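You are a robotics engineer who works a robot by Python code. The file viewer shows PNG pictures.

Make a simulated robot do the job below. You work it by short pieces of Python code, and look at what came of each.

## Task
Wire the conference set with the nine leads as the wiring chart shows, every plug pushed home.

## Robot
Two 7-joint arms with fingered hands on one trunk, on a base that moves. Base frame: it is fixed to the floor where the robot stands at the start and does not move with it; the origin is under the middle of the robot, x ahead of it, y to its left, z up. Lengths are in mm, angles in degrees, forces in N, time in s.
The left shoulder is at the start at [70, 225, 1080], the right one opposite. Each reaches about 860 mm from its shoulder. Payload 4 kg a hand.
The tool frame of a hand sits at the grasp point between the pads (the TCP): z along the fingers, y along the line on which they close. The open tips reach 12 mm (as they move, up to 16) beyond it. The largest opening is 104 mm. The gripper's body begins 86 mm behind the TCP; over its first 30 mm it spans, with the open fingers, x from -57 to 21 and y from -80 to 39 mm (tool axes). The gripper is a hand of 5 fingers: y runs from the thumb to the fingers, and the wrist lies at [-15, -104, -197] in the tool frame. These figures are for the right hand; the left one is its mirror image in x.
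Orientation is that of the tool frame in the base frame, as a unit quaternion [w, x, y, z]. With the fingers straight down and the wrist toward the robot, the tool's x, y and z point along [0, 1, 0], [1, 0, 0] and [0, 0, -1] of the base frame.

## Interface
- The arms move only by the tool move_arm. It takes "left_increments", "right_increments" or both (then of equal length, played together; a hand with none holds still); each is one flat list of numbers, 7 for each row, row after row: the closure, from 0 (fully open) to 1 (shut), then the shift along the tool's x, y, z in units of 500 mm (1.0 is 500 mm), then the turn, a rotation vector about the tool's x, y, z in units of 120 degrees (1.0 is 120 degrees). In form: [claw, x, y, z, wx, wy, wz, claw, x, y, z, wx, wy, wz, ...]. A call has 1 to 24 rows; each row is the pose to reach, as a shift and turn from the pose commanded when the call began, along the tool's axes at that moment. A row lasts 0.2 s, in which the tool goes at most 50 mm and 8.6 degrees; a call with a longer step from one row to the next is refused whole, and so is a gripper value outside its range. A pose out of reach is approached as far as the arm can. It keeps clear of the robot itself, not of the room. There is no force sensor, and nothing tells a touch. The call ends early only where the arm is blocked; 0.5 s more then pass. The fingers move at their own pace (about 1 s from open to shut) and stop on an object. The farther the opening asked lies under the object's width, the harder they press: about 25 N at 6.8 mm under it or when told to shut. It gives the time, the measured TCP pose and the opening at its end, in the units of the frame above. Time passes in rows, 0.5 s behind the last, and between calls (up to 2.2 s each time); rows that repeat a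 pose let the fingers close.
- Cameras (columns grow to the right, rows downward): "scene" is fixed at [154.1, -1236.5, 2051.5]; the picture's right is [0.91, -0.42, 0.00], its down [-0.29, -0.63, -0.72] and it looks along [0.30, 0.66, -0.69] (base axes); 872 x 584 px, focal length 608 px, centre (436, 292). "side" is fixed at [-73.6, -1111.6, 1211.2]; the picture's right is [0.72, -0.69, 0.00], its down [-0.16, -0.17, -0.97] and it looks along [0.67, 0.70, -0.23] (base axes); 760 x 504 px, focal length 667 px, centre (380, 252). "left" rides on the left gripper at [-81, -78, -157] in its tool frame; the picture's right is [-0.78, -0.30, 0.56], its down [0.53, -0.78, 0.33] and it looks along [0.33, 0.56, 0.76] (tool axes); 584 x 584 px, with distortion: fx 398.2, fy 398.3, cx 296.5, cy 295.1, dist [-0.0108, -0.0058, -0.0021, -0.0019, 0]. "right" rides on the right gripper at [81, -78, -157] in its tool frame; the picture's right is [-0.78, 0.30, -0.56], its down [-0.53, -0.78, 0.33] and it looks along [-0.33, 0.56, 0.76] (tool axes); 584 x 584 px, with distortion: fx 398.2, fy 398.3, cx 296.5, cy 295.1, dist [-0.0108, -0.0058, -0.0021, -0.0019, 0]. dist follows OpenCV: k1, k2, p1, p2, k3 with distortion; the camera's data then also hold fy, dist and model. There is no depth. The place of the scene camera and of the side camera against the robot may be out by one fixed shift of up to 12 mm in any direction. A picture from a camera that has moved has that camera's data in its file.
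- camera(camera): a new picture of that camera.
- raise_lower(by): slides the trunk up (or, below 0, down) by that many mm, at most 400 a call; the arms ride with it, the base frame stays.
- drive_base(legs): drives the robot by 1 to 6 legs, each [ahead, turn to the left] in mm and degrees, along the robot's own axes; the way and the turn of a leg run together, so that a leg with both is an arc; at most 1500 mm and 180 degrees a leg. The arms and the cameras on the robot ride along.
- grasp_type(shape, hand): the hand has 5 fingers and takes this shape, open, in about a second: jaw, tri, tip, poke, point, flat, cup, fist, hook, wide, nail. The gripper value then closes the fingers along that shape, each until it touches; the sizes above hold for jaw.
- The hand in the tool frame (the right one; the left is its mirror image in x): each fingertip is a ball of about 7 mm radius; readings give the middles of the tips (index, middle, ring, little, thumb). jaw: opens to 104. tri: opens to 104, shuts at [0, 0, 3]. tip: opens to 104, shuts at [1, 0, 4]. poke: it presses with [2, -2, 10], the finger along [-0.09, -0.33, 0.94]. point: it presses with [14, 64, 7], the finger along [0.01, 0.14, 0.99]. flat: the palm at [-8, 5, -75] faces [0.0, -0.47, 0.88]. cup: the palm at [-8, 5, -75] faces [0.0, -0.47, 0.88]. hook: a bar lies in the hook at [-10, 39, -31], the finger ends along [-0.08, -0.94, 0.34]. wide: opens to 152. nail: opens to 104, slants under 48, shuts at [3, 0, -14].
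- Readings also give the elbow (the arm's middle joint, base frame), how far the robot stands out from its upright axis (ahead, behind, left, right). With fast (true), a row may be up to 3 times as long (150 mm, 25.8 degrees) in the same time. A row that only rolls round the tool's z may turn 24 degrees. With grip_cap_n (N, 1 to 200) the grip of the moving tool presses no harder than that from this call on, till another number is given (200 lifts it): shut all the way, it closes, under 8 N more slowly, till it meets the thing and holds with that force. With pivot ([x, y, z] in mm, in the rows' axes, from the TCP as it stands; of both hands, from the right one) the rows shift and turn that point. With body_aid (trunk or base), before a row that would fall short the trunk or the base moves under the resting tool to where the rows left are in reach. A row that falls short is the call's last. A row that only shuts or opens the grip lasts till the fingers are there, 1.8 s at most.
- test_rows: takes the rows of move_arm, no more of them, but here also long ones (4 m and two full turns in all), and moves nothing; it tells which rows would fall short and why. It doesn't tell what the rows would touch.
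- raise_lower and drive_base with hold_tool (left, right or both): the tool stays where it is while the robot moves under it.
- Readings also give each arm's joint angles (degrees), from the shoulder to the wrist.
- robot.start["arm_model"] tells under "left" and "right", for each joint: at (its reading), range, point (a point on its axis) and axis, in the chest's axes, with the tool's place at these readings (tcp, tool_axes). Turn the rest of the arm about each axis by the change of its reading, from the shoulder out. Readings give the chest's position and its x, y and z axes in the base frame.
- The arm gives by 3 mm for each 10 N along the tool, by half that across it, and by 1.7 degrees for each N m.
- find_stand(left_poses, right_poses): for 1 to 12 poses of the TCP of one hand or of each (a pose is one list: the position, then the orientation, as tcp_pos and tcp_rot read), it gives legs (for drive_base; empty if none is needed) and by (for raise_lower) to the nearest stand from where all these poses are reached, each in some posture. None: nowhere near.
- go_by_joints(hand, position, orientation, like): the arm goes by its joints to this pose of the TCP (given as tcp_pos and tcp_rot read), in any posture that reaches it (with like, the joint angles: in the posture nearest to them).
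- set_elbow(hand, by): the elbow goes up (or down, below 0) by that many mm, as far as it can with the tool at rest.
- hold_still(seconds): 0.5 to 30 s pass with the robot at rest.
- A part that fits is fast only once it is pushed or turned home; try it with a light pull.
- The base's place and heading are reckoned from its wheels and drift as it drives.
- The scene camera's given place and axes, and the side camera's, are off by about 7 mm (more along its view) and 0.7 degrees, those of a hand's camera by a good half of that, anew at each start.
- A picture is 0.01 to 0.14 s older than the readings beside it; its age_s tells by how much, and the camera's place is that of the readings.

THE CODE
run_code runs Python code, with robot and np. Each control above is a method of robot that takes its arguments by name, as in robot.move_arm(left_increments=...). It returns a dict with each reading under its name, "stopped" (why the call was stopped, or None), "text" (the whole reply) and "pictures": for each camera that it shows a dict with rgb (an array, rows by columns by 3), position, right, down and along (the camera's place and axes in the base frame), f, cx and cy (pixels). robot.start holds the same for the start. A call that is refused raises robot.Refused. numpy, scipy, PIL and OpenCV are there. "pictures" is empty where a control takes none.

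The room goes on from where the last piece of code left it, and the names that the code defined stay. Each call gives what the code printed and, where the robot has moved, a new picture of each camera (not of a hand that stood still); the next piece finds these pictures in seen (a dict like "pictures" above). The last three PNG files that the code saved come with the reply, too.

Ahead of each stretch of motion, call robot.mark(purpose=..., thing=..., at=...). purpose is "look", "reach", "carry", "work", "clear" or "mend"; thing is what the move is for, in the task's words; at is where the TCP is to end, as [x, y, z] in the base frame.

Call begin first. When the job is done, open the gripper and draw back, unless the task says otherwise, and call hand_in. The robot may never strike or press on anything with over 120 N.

Request:
begin()

```text
The code runs in /workdir/runs/start0.
clock: 0.0
left_tcp_pos: [609.5, 45.4, 1100.0]
left_tcp_rot: [0.0, 0.707, 0.707, -0.001]
left_gripper_width: 103.9
left_shape: jaw
left_fingertips: [[-6.3, 57.2, 3.3], [10.8, 58.6, 4.6], [27.6, 59.7, -0.6], [43.4, 57.7, -19.7], [0.1, -59.3, 1.4]]
left_joint angles: [85.8, 6.2, -40.0, 81.1, 36.5, -115.2, 42.8]
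left_elbow: [402.5, 247.0, 1071.0]
right_tcp_pos: [400.3, -347.8, 1157.9]
right_tcp_rot: [0.001, 0.707, 0.707, -0.001]
right_gripper_width: 103.6
right_shape: jaw
right_fingertips: [[5.3, 58.2, 3.3], [-11.0, 57.6, 4.2], [-28.0, 59.5, -0.9], [-42.1, 56.9, -18.6], [0.5, -59.0, 1.6]]
right_joint angles: [17.4, 122.8, 16.7, 114.1, 116.5, -72.9, 30.5]
right_elbow: [28.3, -499.9, 1262.4]
trunk travel left (down, up): [-575.0, 365.0]
robot x, y, heading: [-1.8, 1.0, 0.2]
stands out: [685.0, 270.0, 321.0, 580.0]
chest position: [1.0, -0.0, 1080.2]
chest axes: [[1.0, 0.0, -0.0002], [0.0, 1.0, 0.0001], [0.0002, -0.0001, 1.0]]
at 0 s; pictures: scene, right, left, side
```

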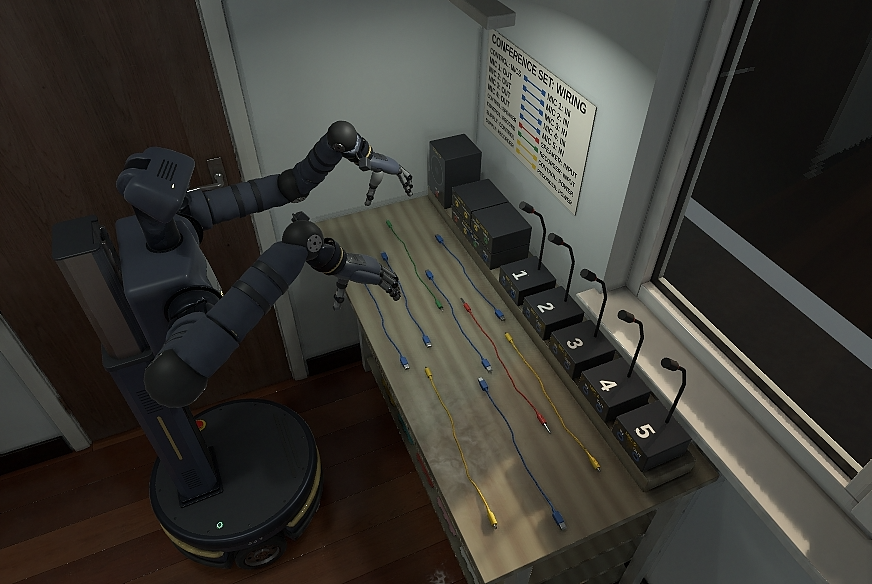

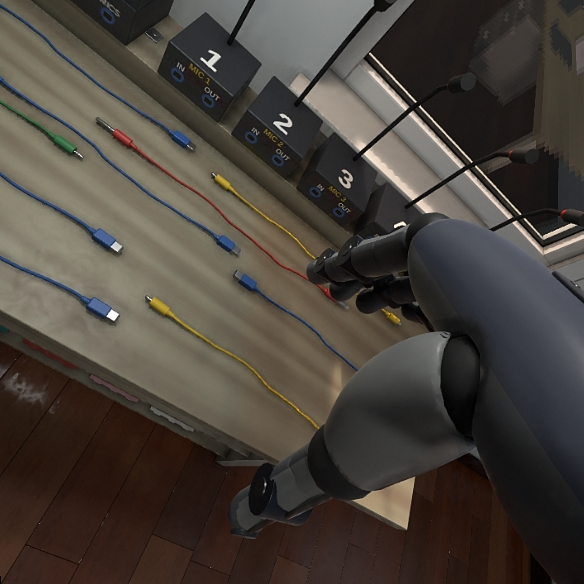

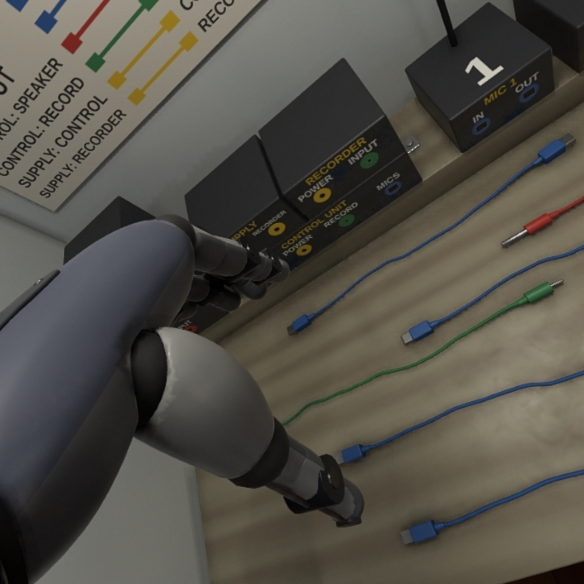

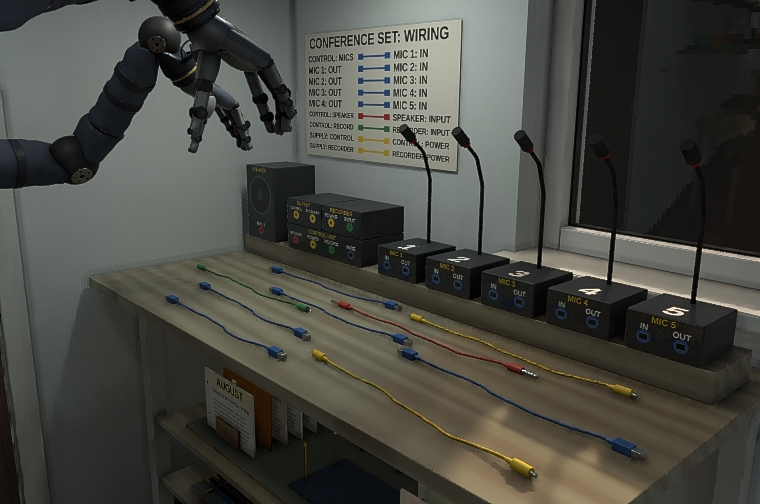

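```python
import numpy as np, cv2, json
from PIL import Image
s=robot.start
print(s.keys())
for k,v in s.items():
    if k not in('pictures',): print(k, v)
for k,p in s['pictures'].items():
    print(k,{a:b for a,b in p.items() if a!='rgb'})
    Image.fromarray(p['rgb']).save(f'start_{k}.png')
print([m for m in dir(robot) if not m.startswith('_')])
def crop(rgb,box,sc,name,gain=1.0):
    im=Image.fromarray(np.clip(rgb.astype(float)*gain,0,255).astype(np.uint8)).crop(box)
    im=im.resize((int(im.width*sc),int(im.height*sc)),Image.BICUBIC); im.save(name)
P=s['pictures']
crop(P['side']['rgb'],(230,10,480,280),4,'a.png',1.5)
crop(P['side']['rgb'],(360,220,760,400),3.5,'b.png',1.7)
crop(P['scene']['rgb'],(330,120,730,584),2.5,'c.png',1.4)
```

```text
dict_keys(['stopped', 'text', 'clock', 'left_tcp_pos', 'left_tcp_rot', 'left_gripper_width', 'left_shape', 'left_fingertips', 'left_joint angles', 'left_elbow', 'right_tcp_pos', 'right_tcp_rot', 'right_gripper_width', 'right_shape', 'right_fingertips', 'right_joint angles', 'right_elbow', 'trunk travel left (down, up)', 'robot x, y, heading', 'stands out', 'chest position', 'chest axes', 'pictures', 'arm_model'])
stopped None
text clock: 0.0
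left_tcp_pos: [609.5, 45.4, 1100.0]
left_tcp_rot: [0.0, 0.707, 0.707, -0.001]
left_gripper_width: 103.9
left_shape: jaw
left_fingertips: [[-6.3, 57.2, 3.3], [10.8, 58.6, 4.6], [27.6, 59.7, -0.6], [43.4, 57.7, -19.7], [0.1, -59.3, 1.4]]
left_joint angles: [85.8, 6.2, -40.0, 81.1, 36.5, -115.2, 42.8]
left_elbow: [402.5, 247.0, 1071.0]
right_tcp_pos: [400.3, -347.8, 1157.9]
right_tcp_rot: [0.001, 0.707, 0.707, -0.001]
right_gripper_width: 103.6
right_shape: jaw
right_fingertips: [[5.3, 58.2, 3.3], [-11.0, 57.6, 4.2], [-28.0, 59.5, -0.9], [-42.1, 56.9, -18.6], [0.5, -59.0, 1.6]]
right_joint angles: [17.4, 122.8, 16.7, 114.1, 116.5, -72.9, 30.5]
right_elbow: [28.3, -499.9, 1262.4]
trunk travel left (down, up): [-575.0, 365.0]
robot x, y, heading: [-1.8, 1.0, 0.2]
stands out: [685.0, 270.0, 321.0, 580.0]
chest position: [1.0, -0.0, 1080.2]
chest axes: [[1.0, 0.0, -0.0002], [0.0, 1.0, 0.0001], [0.0002, -0.0001, 1.0]]
clock 0.0
left_tcp_pos [609.5, 45.4, 1100.0]
left_tcp_rot [0.0, 0.707, 0.707, -0.001]
left_gripper_width 103.9
left_shape jaw
left_fingertips [[-6.3, 57.2, 3.3], [10.8, 58.6, 4.6], [27.6, 59.7, -0.6], [43.4, 57.7, -19.7], [0.1, -59.3, 1.4]]
left_joint angles [85.8, 6.2, -40.0, 81.1, 36.5, -115.2, 42.8]
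left_elbow [402.5, 247.0, 1071.0]
right_tcp_pos [400.3, -347.8, 1157.9]
right_tcp_rot [0.001, 0.707, 0.707, -0.001]
right_gripper_width 103.6
right_shape jaw
right_fingertips [[5.3, 58.2, 3.3], [-11.0, 57.6, 4.2], [-28.0, 59.5, -0.9], [-42.1, 56.9, -18.6], [0.5, -59.0, 1.6]]
right_joint angles [17.4, 122.8, 16.7, 114.1, 116.5, -72.9, 30.5]
right_elbow [28.3, -499.9, 1262.4]
trunk travel left (down, up) [-575.0, 365.0]
robot x, y, heading [-1.8, 1.0, 0.2]
stands out [685.0, 270.0, 321.0, 580.0]
chest position [1.0, -0.0, 1080.2]
chest axes [[1.0, 0.0, -0.0002], [0.0, 1.0, 0.0001], [0.0002, -0.0001, 1.0]]
arm_model {'left': {'at': [85.84, 6.18, -39.97, 81.13, 36.45, -115.17, 42.76], 'range': [[-66.0, 170.0], [-23.0, 147.0], [-147.0, 147.0], [2.0, 144.0], [-164.0, 164.0], [-115.0, 115.0], [-172.0, 172.0]], 'point': [[69.8, 155.2, 0.1], [69.8, 225.2, 0.0], [168.0, 235.8, -7.1], [399.5, 247.9, -8.5], [446.1, 191.0, 61.1], [504.2, 61.5, 216.9], [537.3, 61.6, 173.0]], 'axis': [[0.0, -1.0, 0.0001], [0.0723, 0.0001, 0.9974], [-0.9916, -0.1076, 0.0719], [0.0358, -0.7621, -0.6465], [-0.2757, 0.6143, -0.7393], [-0.542, -0.7346, -0.4082], [-0.6013, -0.0004, 0.7991]], 'slides': [False, False, False, False, False, False, False], 'tcp': [608.5, 46.6, 19.6], 'tool_axes': [[-0.0008, 1.0, 0.0], [1.0, 0.0008, -0.0007], [-0.0007, 0.0, -1.0]]}, 'right': {'at': [17.38, 122.79, 16.68, 114.12, 116.53, -72.86, 30.53], 'range': [[-66.0, 170.0], [-23.0, 147.0], [-147.0, 147.0], [2.0, 144.0], [-164.0, 164.0], [-115.0, 115.0], [-172.0, 172.0]], 'point': [[69.8, -154.8, 0.1], [69.8, -224.8, 0.1], [53.8, -308.1, 51.3], [33.3, -499.1, 181.0], [120.0, -465.1, 220.5], [296.0, -362.7, 275.3], [329.1, -362.7, 231.4]], 'axis': [[0.0, -1.0, 0.0001], [-0.9543, 0.0, -0.2988], [-0.1618, -0.8406, 0.5169], [-0.5145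, 0.5188, 0.6827], [0.8347, 0.4854, 0.2601], [0.4056, -0.8613, 0.3059], [0.602, -0.0002, -0.7985]], 'slides': [False, False, False, False, False, False, False], 'tcp': [400.5, -347.8, 78.1], 'tool_axes': [[0.0001, 1.0, -0.0001], [1.0, -0.0001, 0.0002], [0.0002, -0.0001, -1.0]]}}
scene {'position': array([  154.1, -1236.5,  2051.5]), 'right': array([ 0.9085, -0.418 ,  0.    ]), 'down': array([-0.289 , -0.6282, -0.7224]), 'along': array([ 0.3019,  0.6563, -0.6915]), 'f': 607.7, 'cx': 436.0, 'cy': 292.0, 'age_s': 0.072}
right {'position': array([ 322.7, -266.4, 1314. ]), 'right': array([ 0.2961, -0.7766,  0.556 ]), 'down': array([-0.7775, -0.5341, -0.332 ]), 'along': array([ 0.5548, -0.334 , -0.7619]), 'f': 398.2, 'cx': 296.5, 'cy': 295.1, 'fy': 398.3, 'dist': array([-0.0108, -0.0058, -0.0021, -0.0019,  0.    ]), 'model': 'radial', 'age_s': 0.031}
left {'position': array([ 530.7,  -35.4, 1256.8]), 'right': array([-0.2964, -0.7761, -0.5566]), 'down': array([-0.778 ,  0.5343, -0.3306]), 'along': array([ 0.554 ,  0.3349, -0.7621]), 'f': 398.2, 'cx': 296.5, 'cy': 295.1, 'fy': 398.3, 'dist': array([-0.0108, -0.0058, -0.0021, -0.0019,  0.    ]), 'model': 'radial', 'age_s': 0.03}
side {'position': array([  -73.6, -1111.6,  1211.2]), 'right': array([ 0.7238, -0.69  ,  0.    ]), 'down': array([-0.1607, -0.1685, -0.9725]), 'along': array([ 0.6711,  0.7039, -0.2329]), 'f': 666.9, 'cx': 380.0, 'cy': 252.0, 'age_s': 0.052}
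['Refused', 'start']
at 0 s; pictures: a.png, b.png, c.png
```

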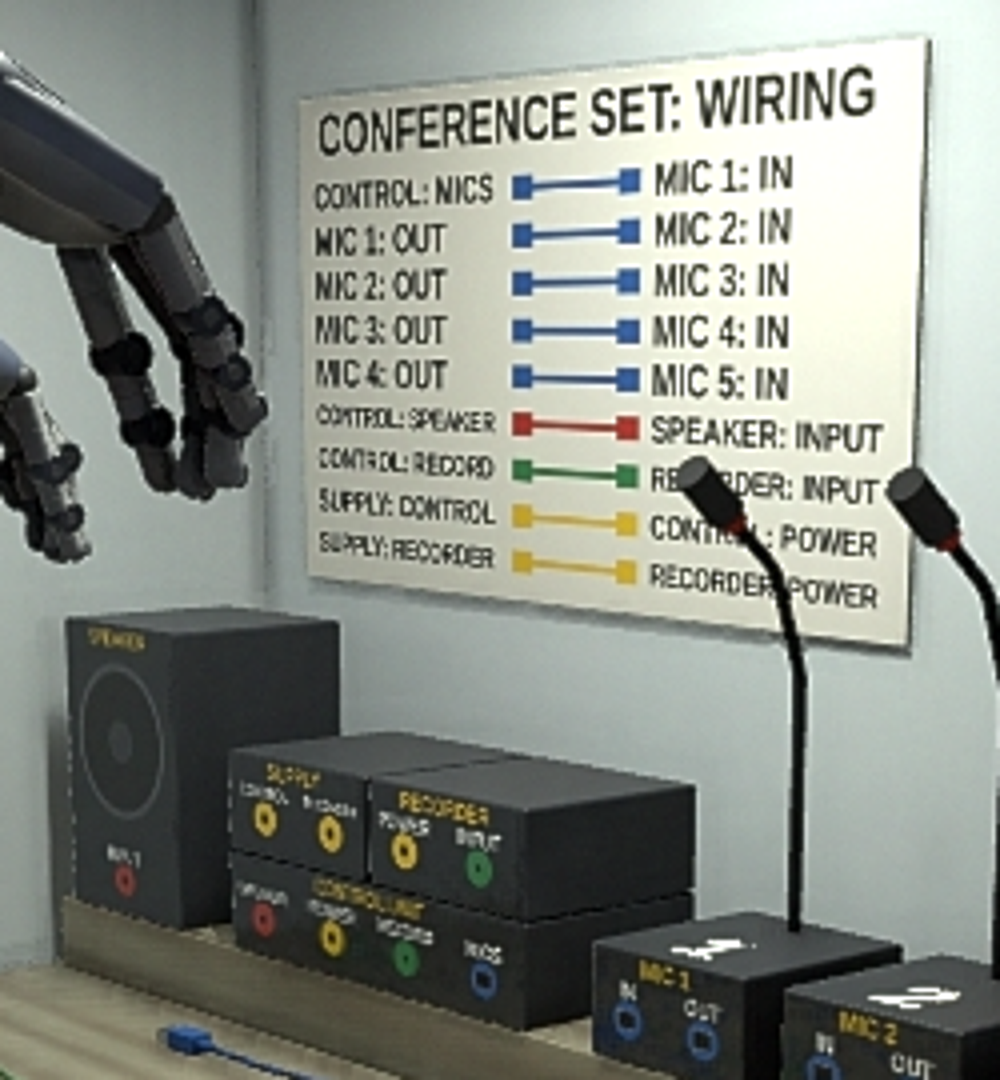

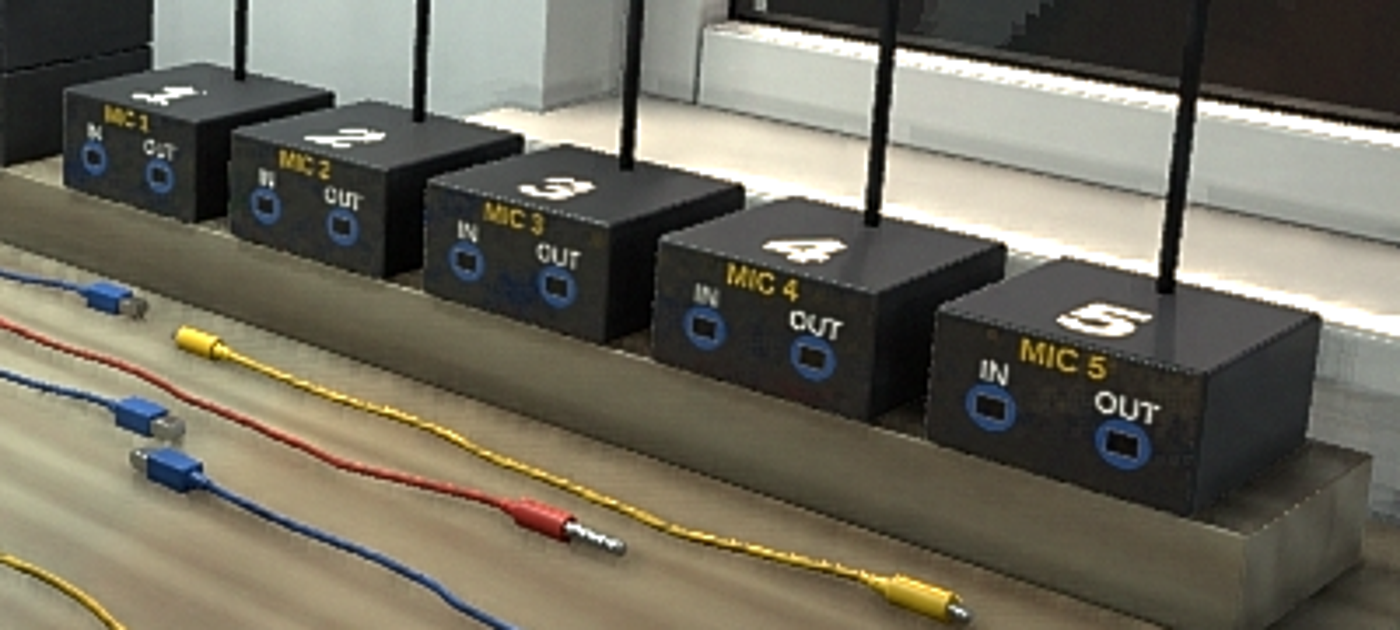

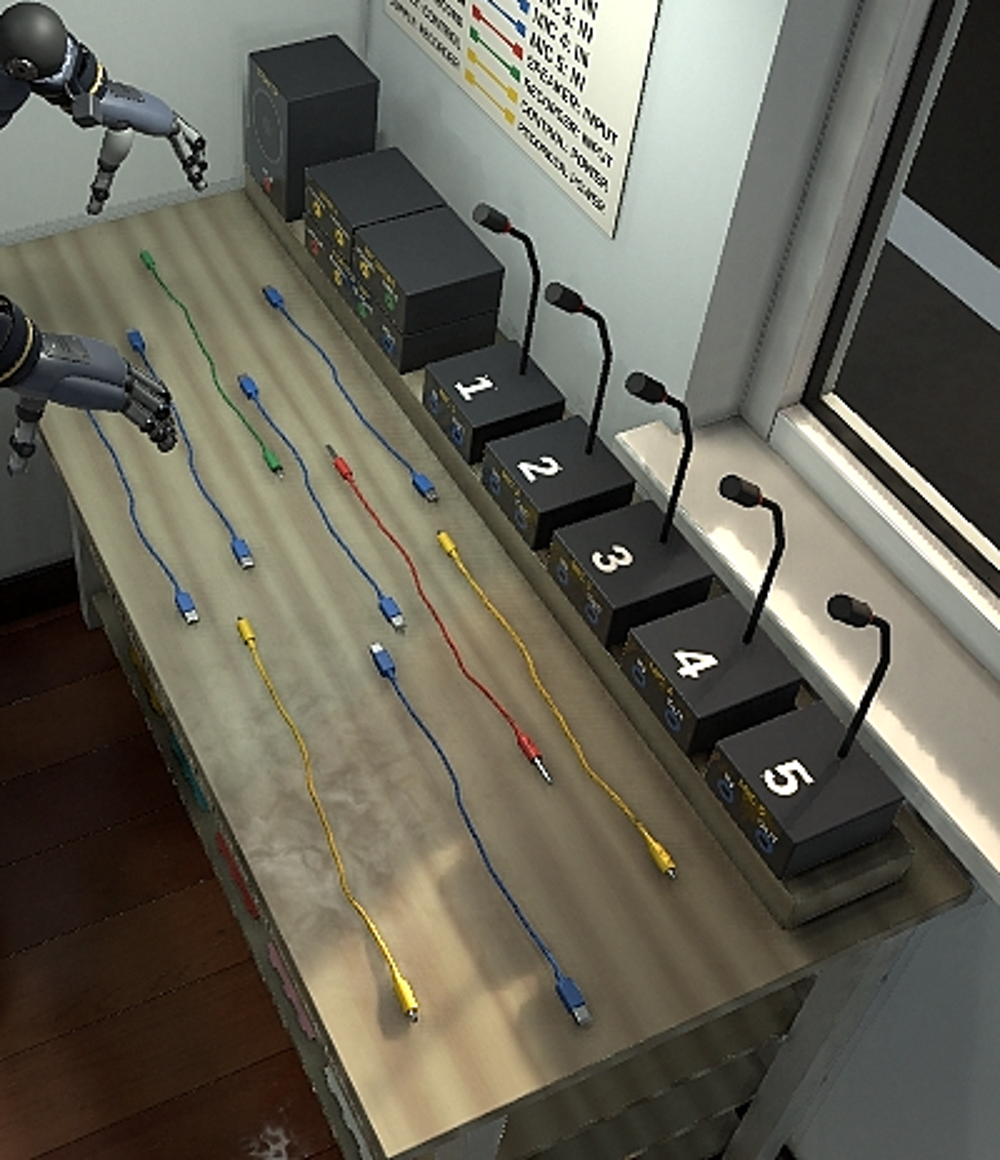

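```python
def avgpic(cam,n=4):
    ps=[robot.camera(camera=cam)['pictures'][cam] for _ in range(n)]
    p=dict(ps[-1]); p['rgb']=np.mean([q['rgb'].astype(np.float32) for q in ps],0)
    return p,ps
import time
t=time.time()
p,ps=avgpic('left',2)
print(time.time()-t, np.abs(ps[0]['rgb'].astype(float)-ps[1]['rgb']).mean(), [ (q['position'],q['along']) for q in ps])
crop(P['left']['rgb'],(150,50,584,350),3,'a.png',1.6)
crop(P['right']['rgb'],(0,0,440,340),3,'b.png',1.6)
crop(P['left']['rgb'],(260,260,584,584),3,'c.png',1.6)
```

```text
1.718740701675415 5.262815099768562 [(array([ 530.7,  -35.4, 1256.8]), array([ 0.554 ,  0.3349, -0.7621])), (array([ 530.7,  -35.4, 1256.8]), array([ 0.554 ,  0.3349, -0.7621]))]
at 0 s; pictures: a.png, b.png, c.png
```

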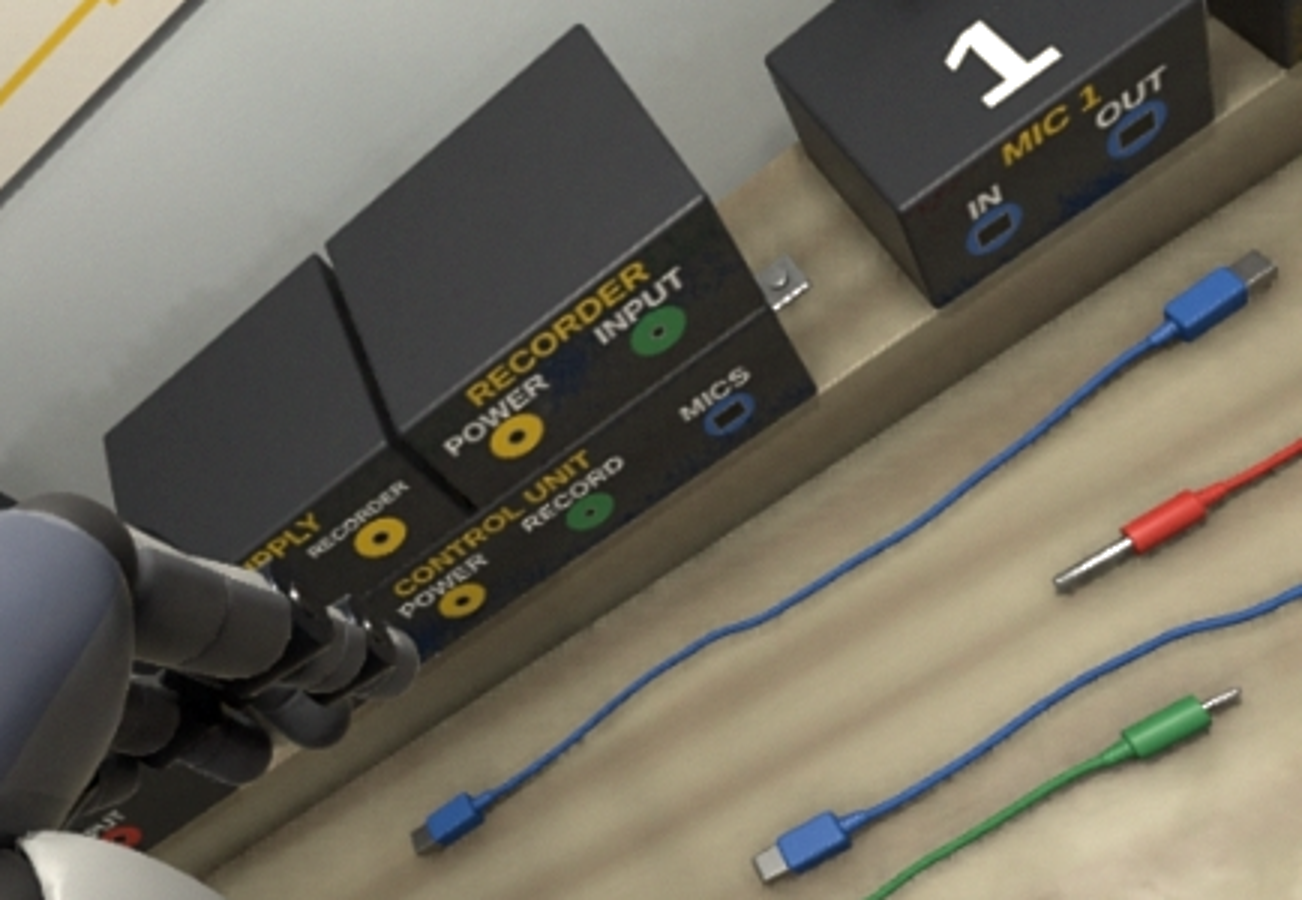

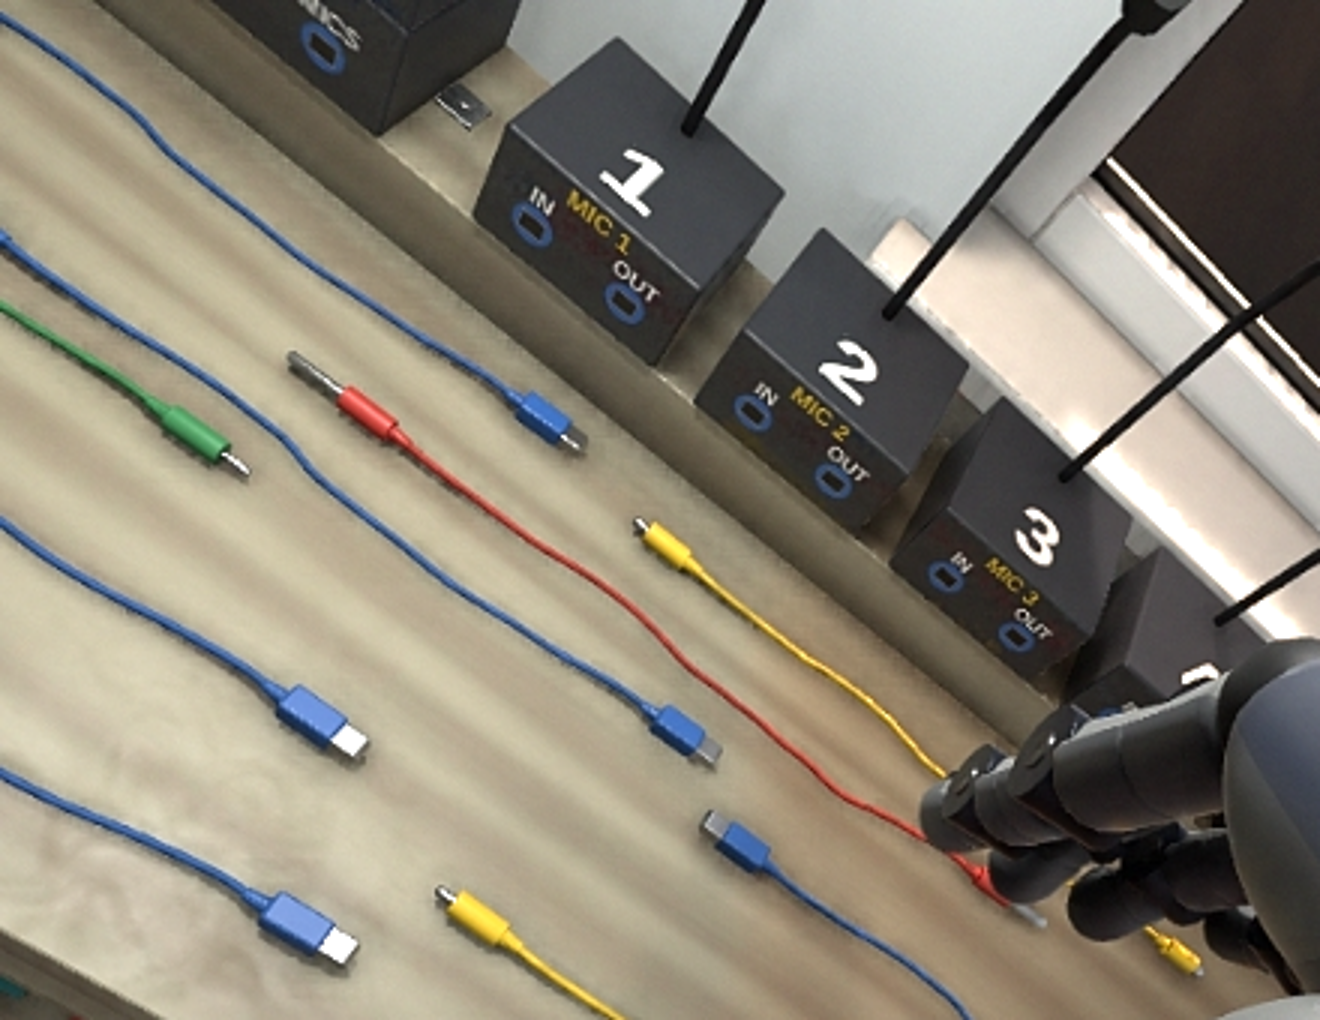

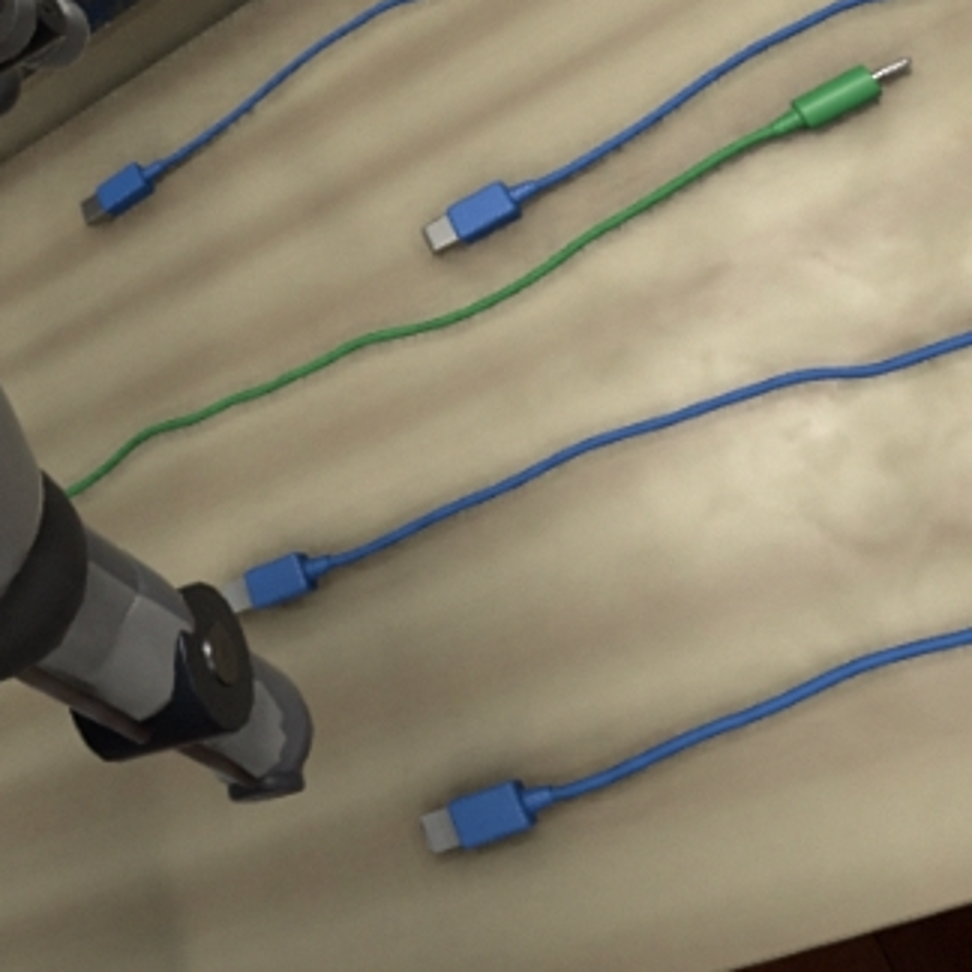

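```python
lib = r'''
import numpy as np, cv2, pickle
from PIL import Image, ImageDraw
from scipy.spatial.transform import Rotation as Rot, Slerp
from scipy.optimize import least_squares
from scipy import ndimage as ndi
np.set_printoptions(precision=2,suppress=True,linewidth=160)
def A(*x): return np.array(x,float)
def nrm(v): v=np.asarray(v,float); return v/np.linalg.norm(v)
def q2R(q): return Rot.from_quat([q[1],q[2],q[3],q[0]]).as_matrix()
def R2q(R): q=Rot.from_matrix(R).as_quat(); return [float(q[3]),float(q[0]),float(q[1]),float(q[2])]
def rv(v): return Rot.from_rotvec(np.radians(v)).as_matrix()
def Rx(a): return rv([a,0,0])
def Ry(a): return rv([0,a,0])
def Rz(a): return rv([0,0,a])
def ortho(M):
    u,_,vt=np.linalg.svd(M); return u@vt
class Cam:
    def __init__(s,p,dp=None,dr=None):
        s.C=np.array(p['position'],float); s.R=ortho(np.array([p['right'],p['down'],p['along']],float).T)
        if dp is not None: s.C=s.C+s.R@np.asarray(dp)
        if dr is not None: s.R=s.R@rv(dr)
        s.f=p['f']; s.fy=p.get('fy',p['f']); s.cx=p['cx']-PXO; s.cy=p['cy']-PXO
        s.d=np.array(p.get('dist',[0,0,0,0,0]),float)
    def dist(s,x,y):
        k1,k2,p1,p2,k3=s.d; r2=x*x+y*y; g=1+k1*r2+k2*r2*r2+k3*r2**3
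        return x*g+2*p1*x*y+p2*(r2+2*x*x), y*g+p1*(r2+2*y*y)+2*p2*x*y
    def proj(s,X):
        c=(np.asarray(X,float)-s.C)@s.R
        x,y=s.dist(c[...,0]/c[...,2],c[...,1]/c[...,2])
        return np.stack([s.f*x+s.cx,s.fy*y+s.cy],-1)
    def ray(s,uv):
        uv=np.asarray(uv,float); xd=(uv[...,0]-s.cx)/s.f; yd=(uv[...,1]-s.cy)/s.fy; x,y=xd.copy(),yd.copy()
        for _ in range(8):
            a,b=s.dist(x,y); x=x+xd-a; y=y+yd-b
        d=np.stack([x,y,np.ones_like(x)],-1)@s.R.T
        return d/np.linalg.norm(d,axis=-1,keepdims=True)
    def hit(s,uv,ax,val):
        d=s.ray(uv); t=(val-s.C[ax])/d[...,ax]; return s.C+d*np.asarray(t)[...,None]
PXO=0.5
def tri(obs):
    M=np.zeros((3,3)); b=np.zeros(3)
    for c,uv in obs:
        d=c.ray(uv); Q=np.eye(3)-np.outer(d,d); M+=Q; b+=Q@c.C
    X=np.linalg.solve(M,b)
    r=least_squares(lambda X:np.concatenate([c.proj(X)-uv for c,uv in obs]),X)
    return r.x,r.fun
def u8(rgb,gain=1.0,gam=1.0): return (np.clip(np.asarray(rgb,float)*gain/255,0,1)**gam*255).astype(np.uint8)
def zoom(rgb,box,sc,name=None,gain=1.0,gam=0.8,pts=(),step=None,lines=()):
    x0,y0,x1,y1=[int(round(b)) for b in box]
    im=Image.fromarray(u8(rgb,gain,gam)).crop((x0,y0,x1,y1)); im=im.resize((int((x1-x0)*sc),int((y1-y0)*sc)),Image.BICUBIC)
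    d=ImageDraw.Draw(im); T=lambda u,v:((u-x0+.5)*sc,(v-y0+.5)*sc)
    if step:
        for u in range(-(-x0//step)*step,x1,step): a=T(u,0)[0]; d.line([a,0,a,6],fill=(255,255,0)); d.text((a+2,6),str(u),fill=(255,255,0))
        for v in range(-(-y0//step)*step,y1,step): a=T(0,v)[1]; d.line([0,a,6,a],fill=(255,255,0)); d.text((8,a-5),str(v),fill=(255,255,0))
    for p in pts:
        a,b=T(p[0],p[1]); col=p[2] if len(p)>2 else (255,0,255); d.line([a-4,b,a+4,b],fill=col); d.line([a,b-4,a,b+4],fill=col)
    for L,col in lines: d.line([T(*p) for p in L],fill=col)
    if name: im.save(name)
    return im
def tile(ims,name,cols=None):
    cols=cols or len(ims); w=max(i.width for i in ims); h=max(i.height for i in ims); rows=-(-len(ims)//cols)
    o=Image.new('RGB',(w*cols,h*rows))
    for k,i in enumerate(ims): o.paste(i,((k%cols)*w,(k//cols)*h))
    o.save(name)
'''
open('lib.py','w').write(lib); exec(lib)
def avgpic(cam,n=4):
    rs=[robot.camera(camera=cam) for _ in range(n)]
    ps=[r['pictures'][cam] for r in rs]
    p=dict(ps[-1]); p['rgb']=np.mean([q['rgb'].astype(np.float32) for q in ps],0)
    return p
r=robot.camera(camera='left'); print({k:v for k,v in r.items() if k!='pictures'})
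S0={c:avgpic(c,8) for c in ['scene','side','left','right']}
zoom(S0['side']['rgb'],(235,150,475,310),6,'a.png',1.3,step=10)
zoom(S0['scene']['rgb'],(420,130,600,340),6,'b.png',1.3,step=10)
```

```text
{'stopped': None, 'text': 'taken', 'taken': ''}
at 0 s; pictures: a.png, b.png
```

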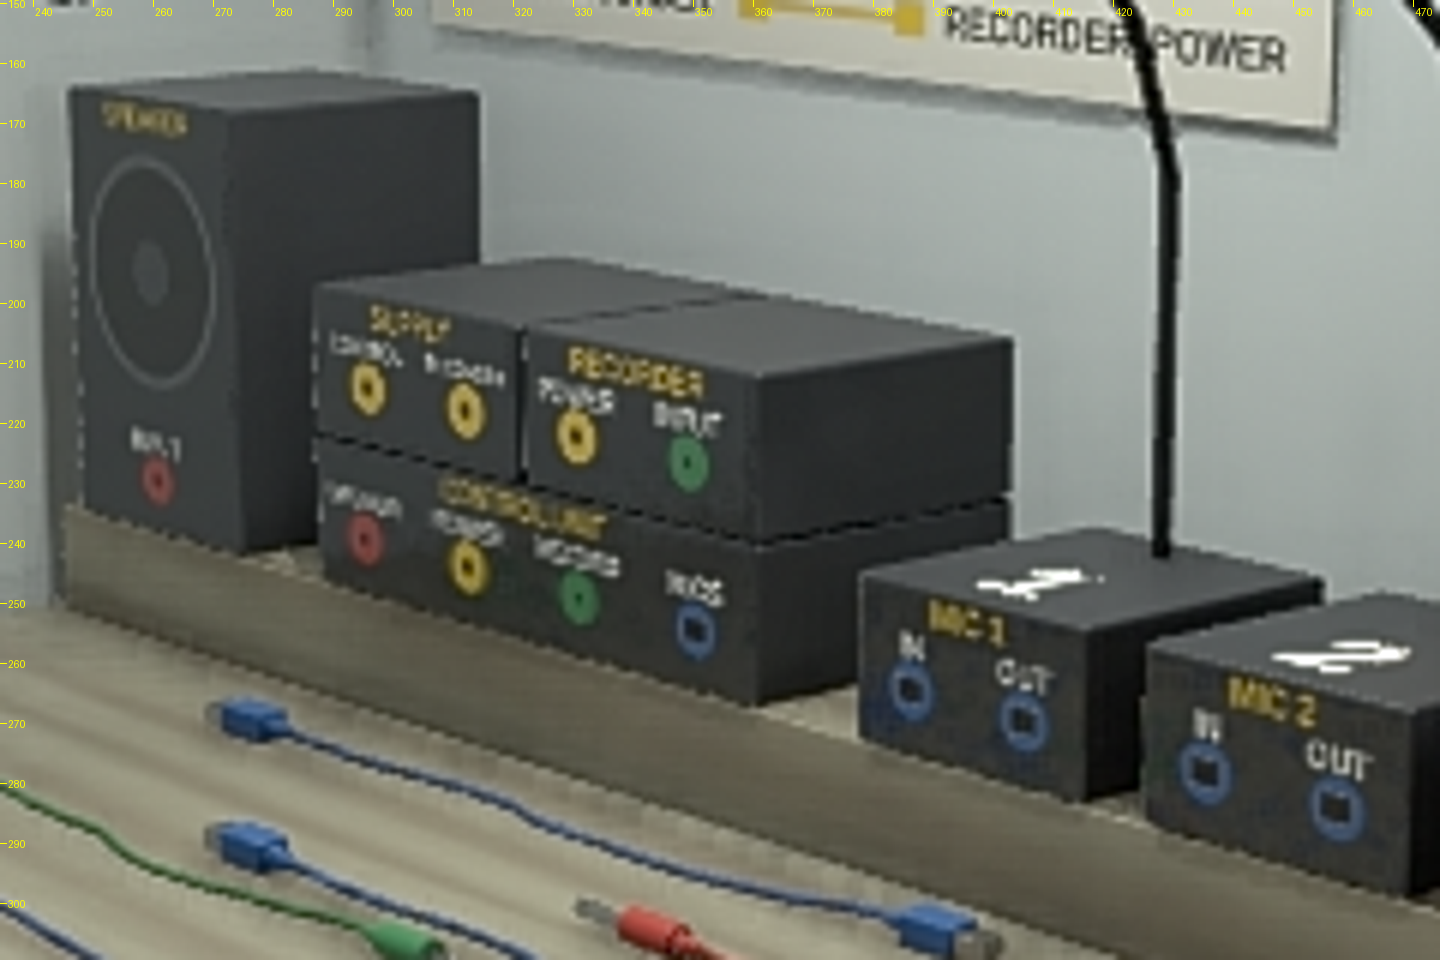

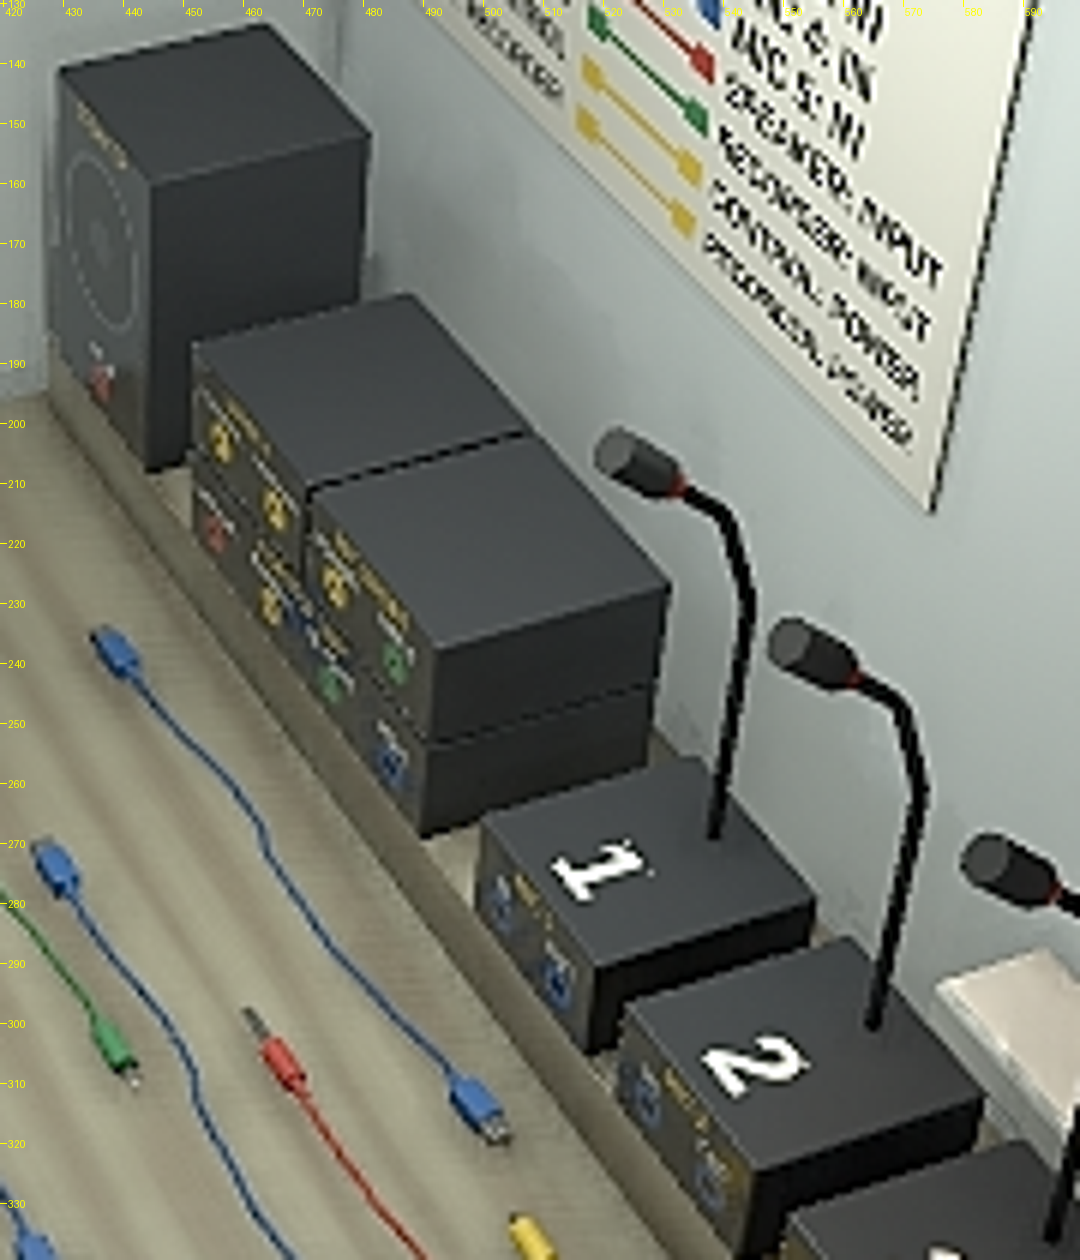

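```python
zoom(S0['side']['rgb'],(470,255,760,400),5,'a.png',1.3,step=10)
zoom(S0['left']['rgb'],(220,0,584,290),4,'b.png',1.3,step=10)
zoom(S0['right']['rgb'],(80,0,420,280),4,'c.png',1.3,step=10)
```

```text
at 0 s; pictures: a.png, b.png, c.png
```

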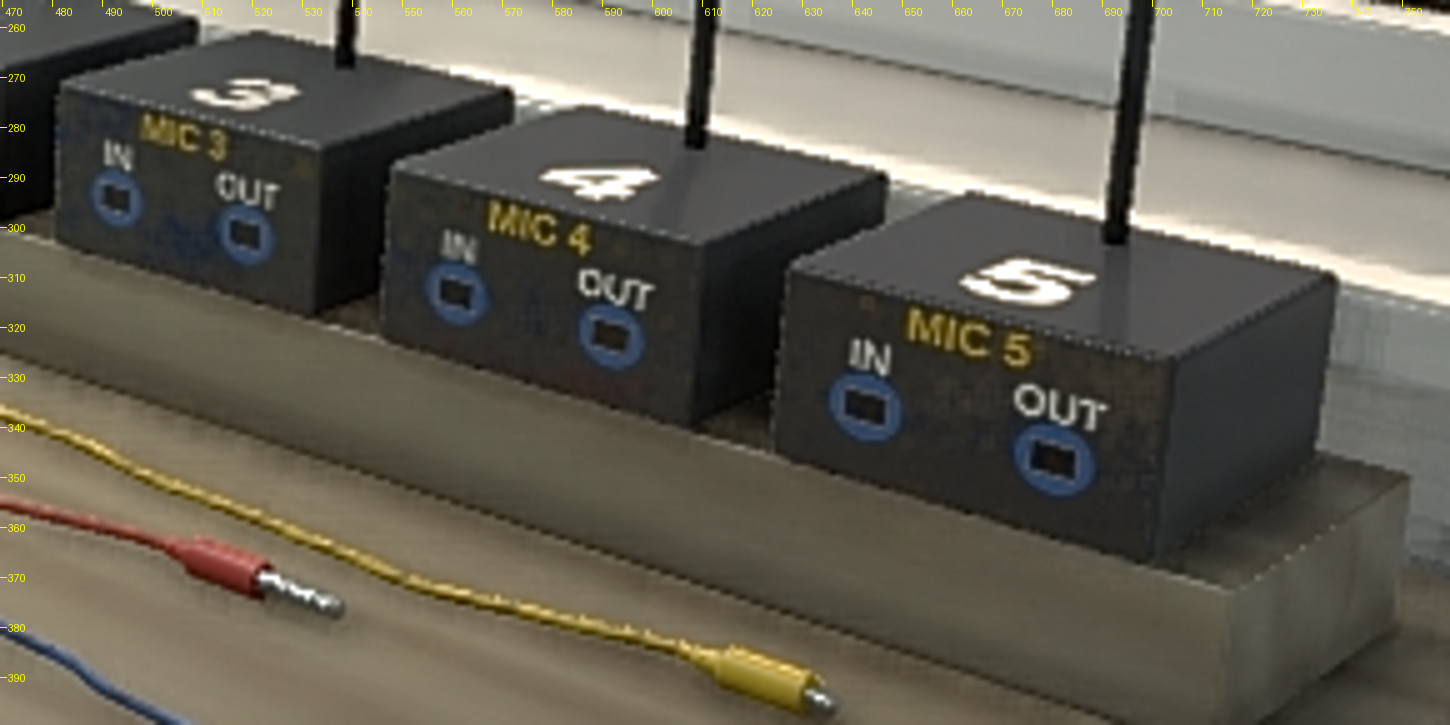

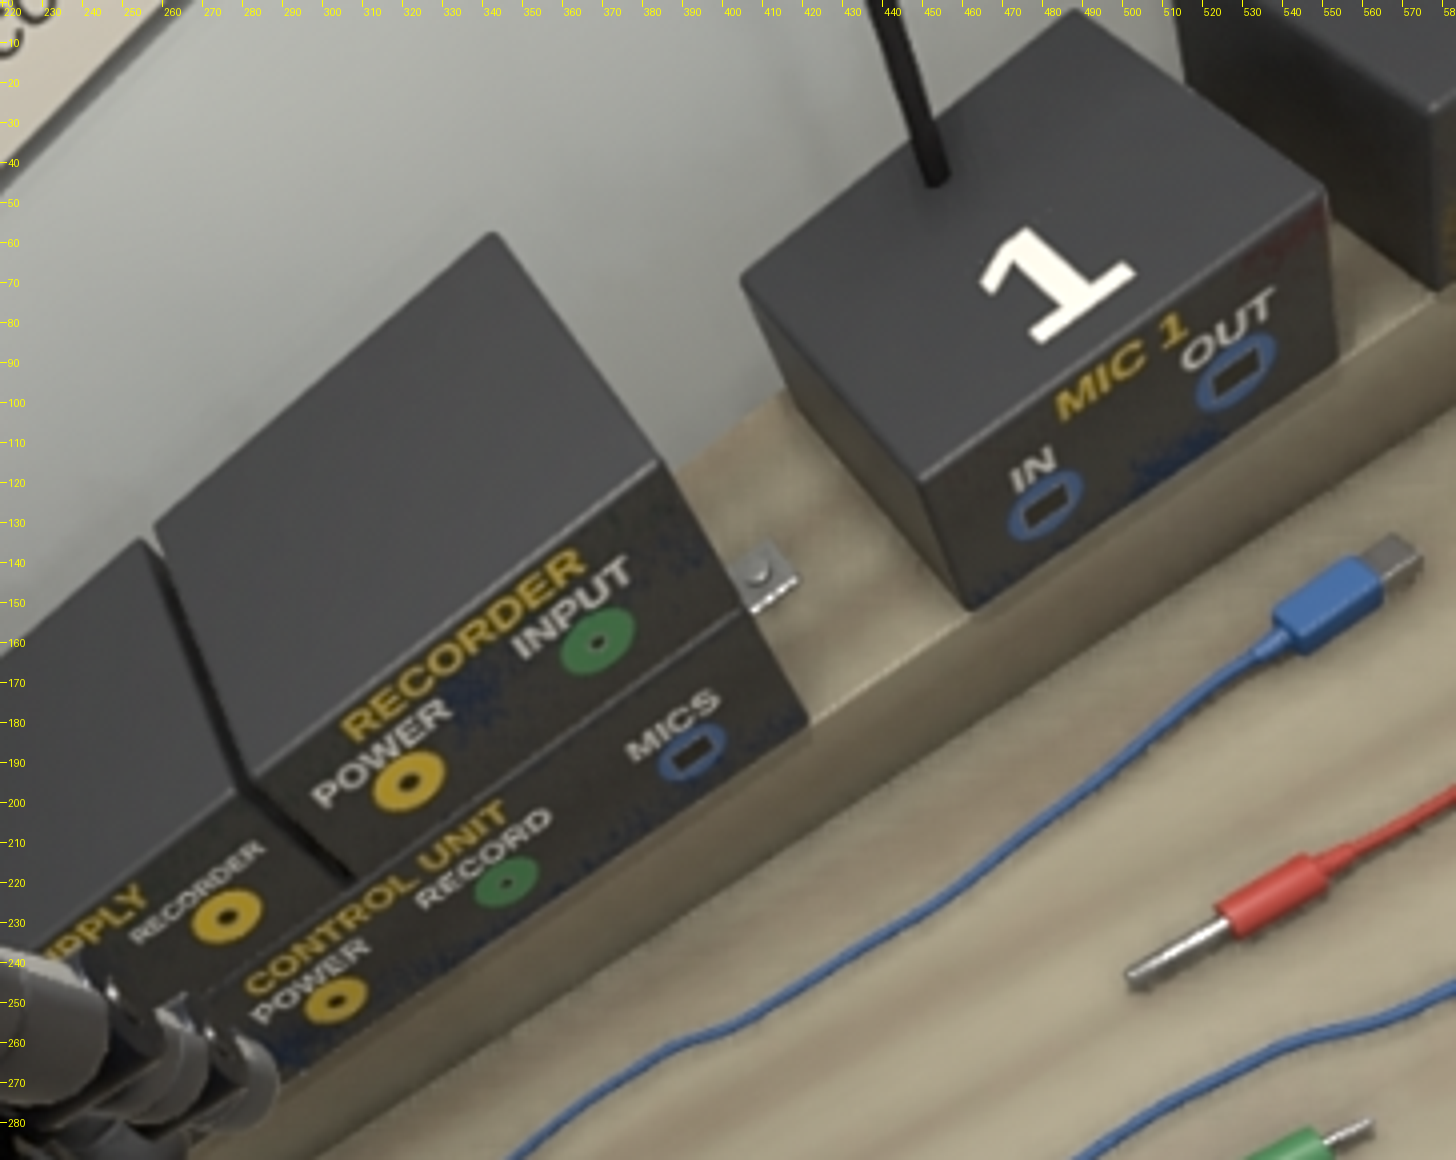

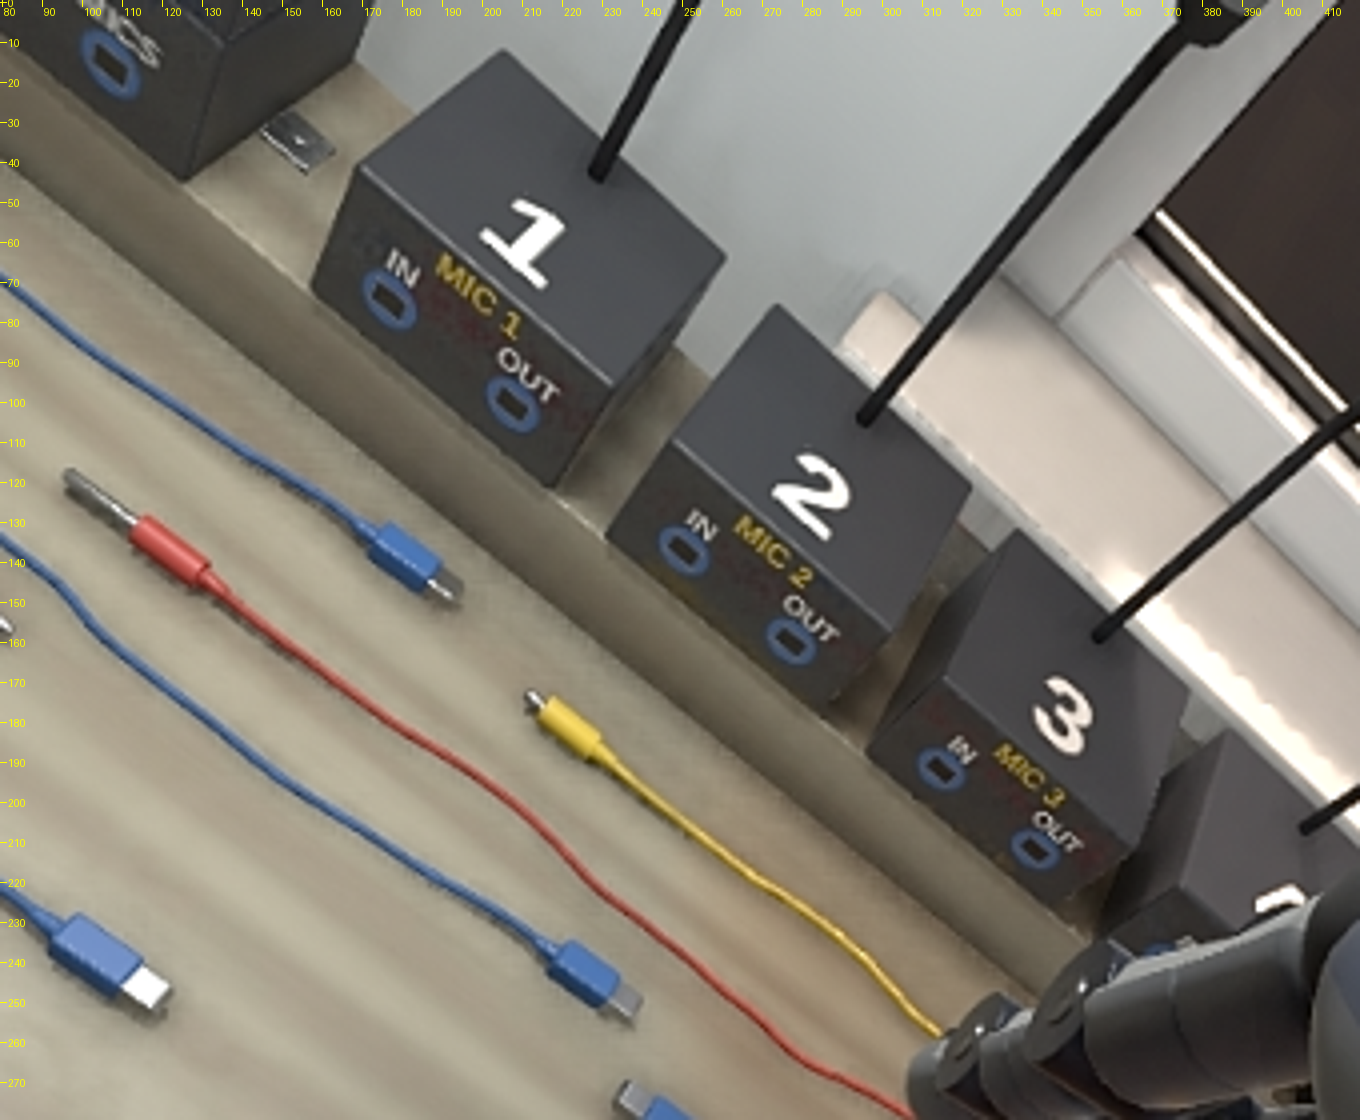

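```python
zoom(S0['scene']['rgb'],(510,290,730,500),6,'a.png',1.3,step=10)
zoom(S0['side']['rgb'],(80,250,440,400),4,'b.png',1.3,step=10)
zoom(S0['scene']['rgb'],(340,190,620,584),3.5,'c.png',1.3,step=10)
```

```text
at 0 s; pictures: a.png, b.png, c.png
```

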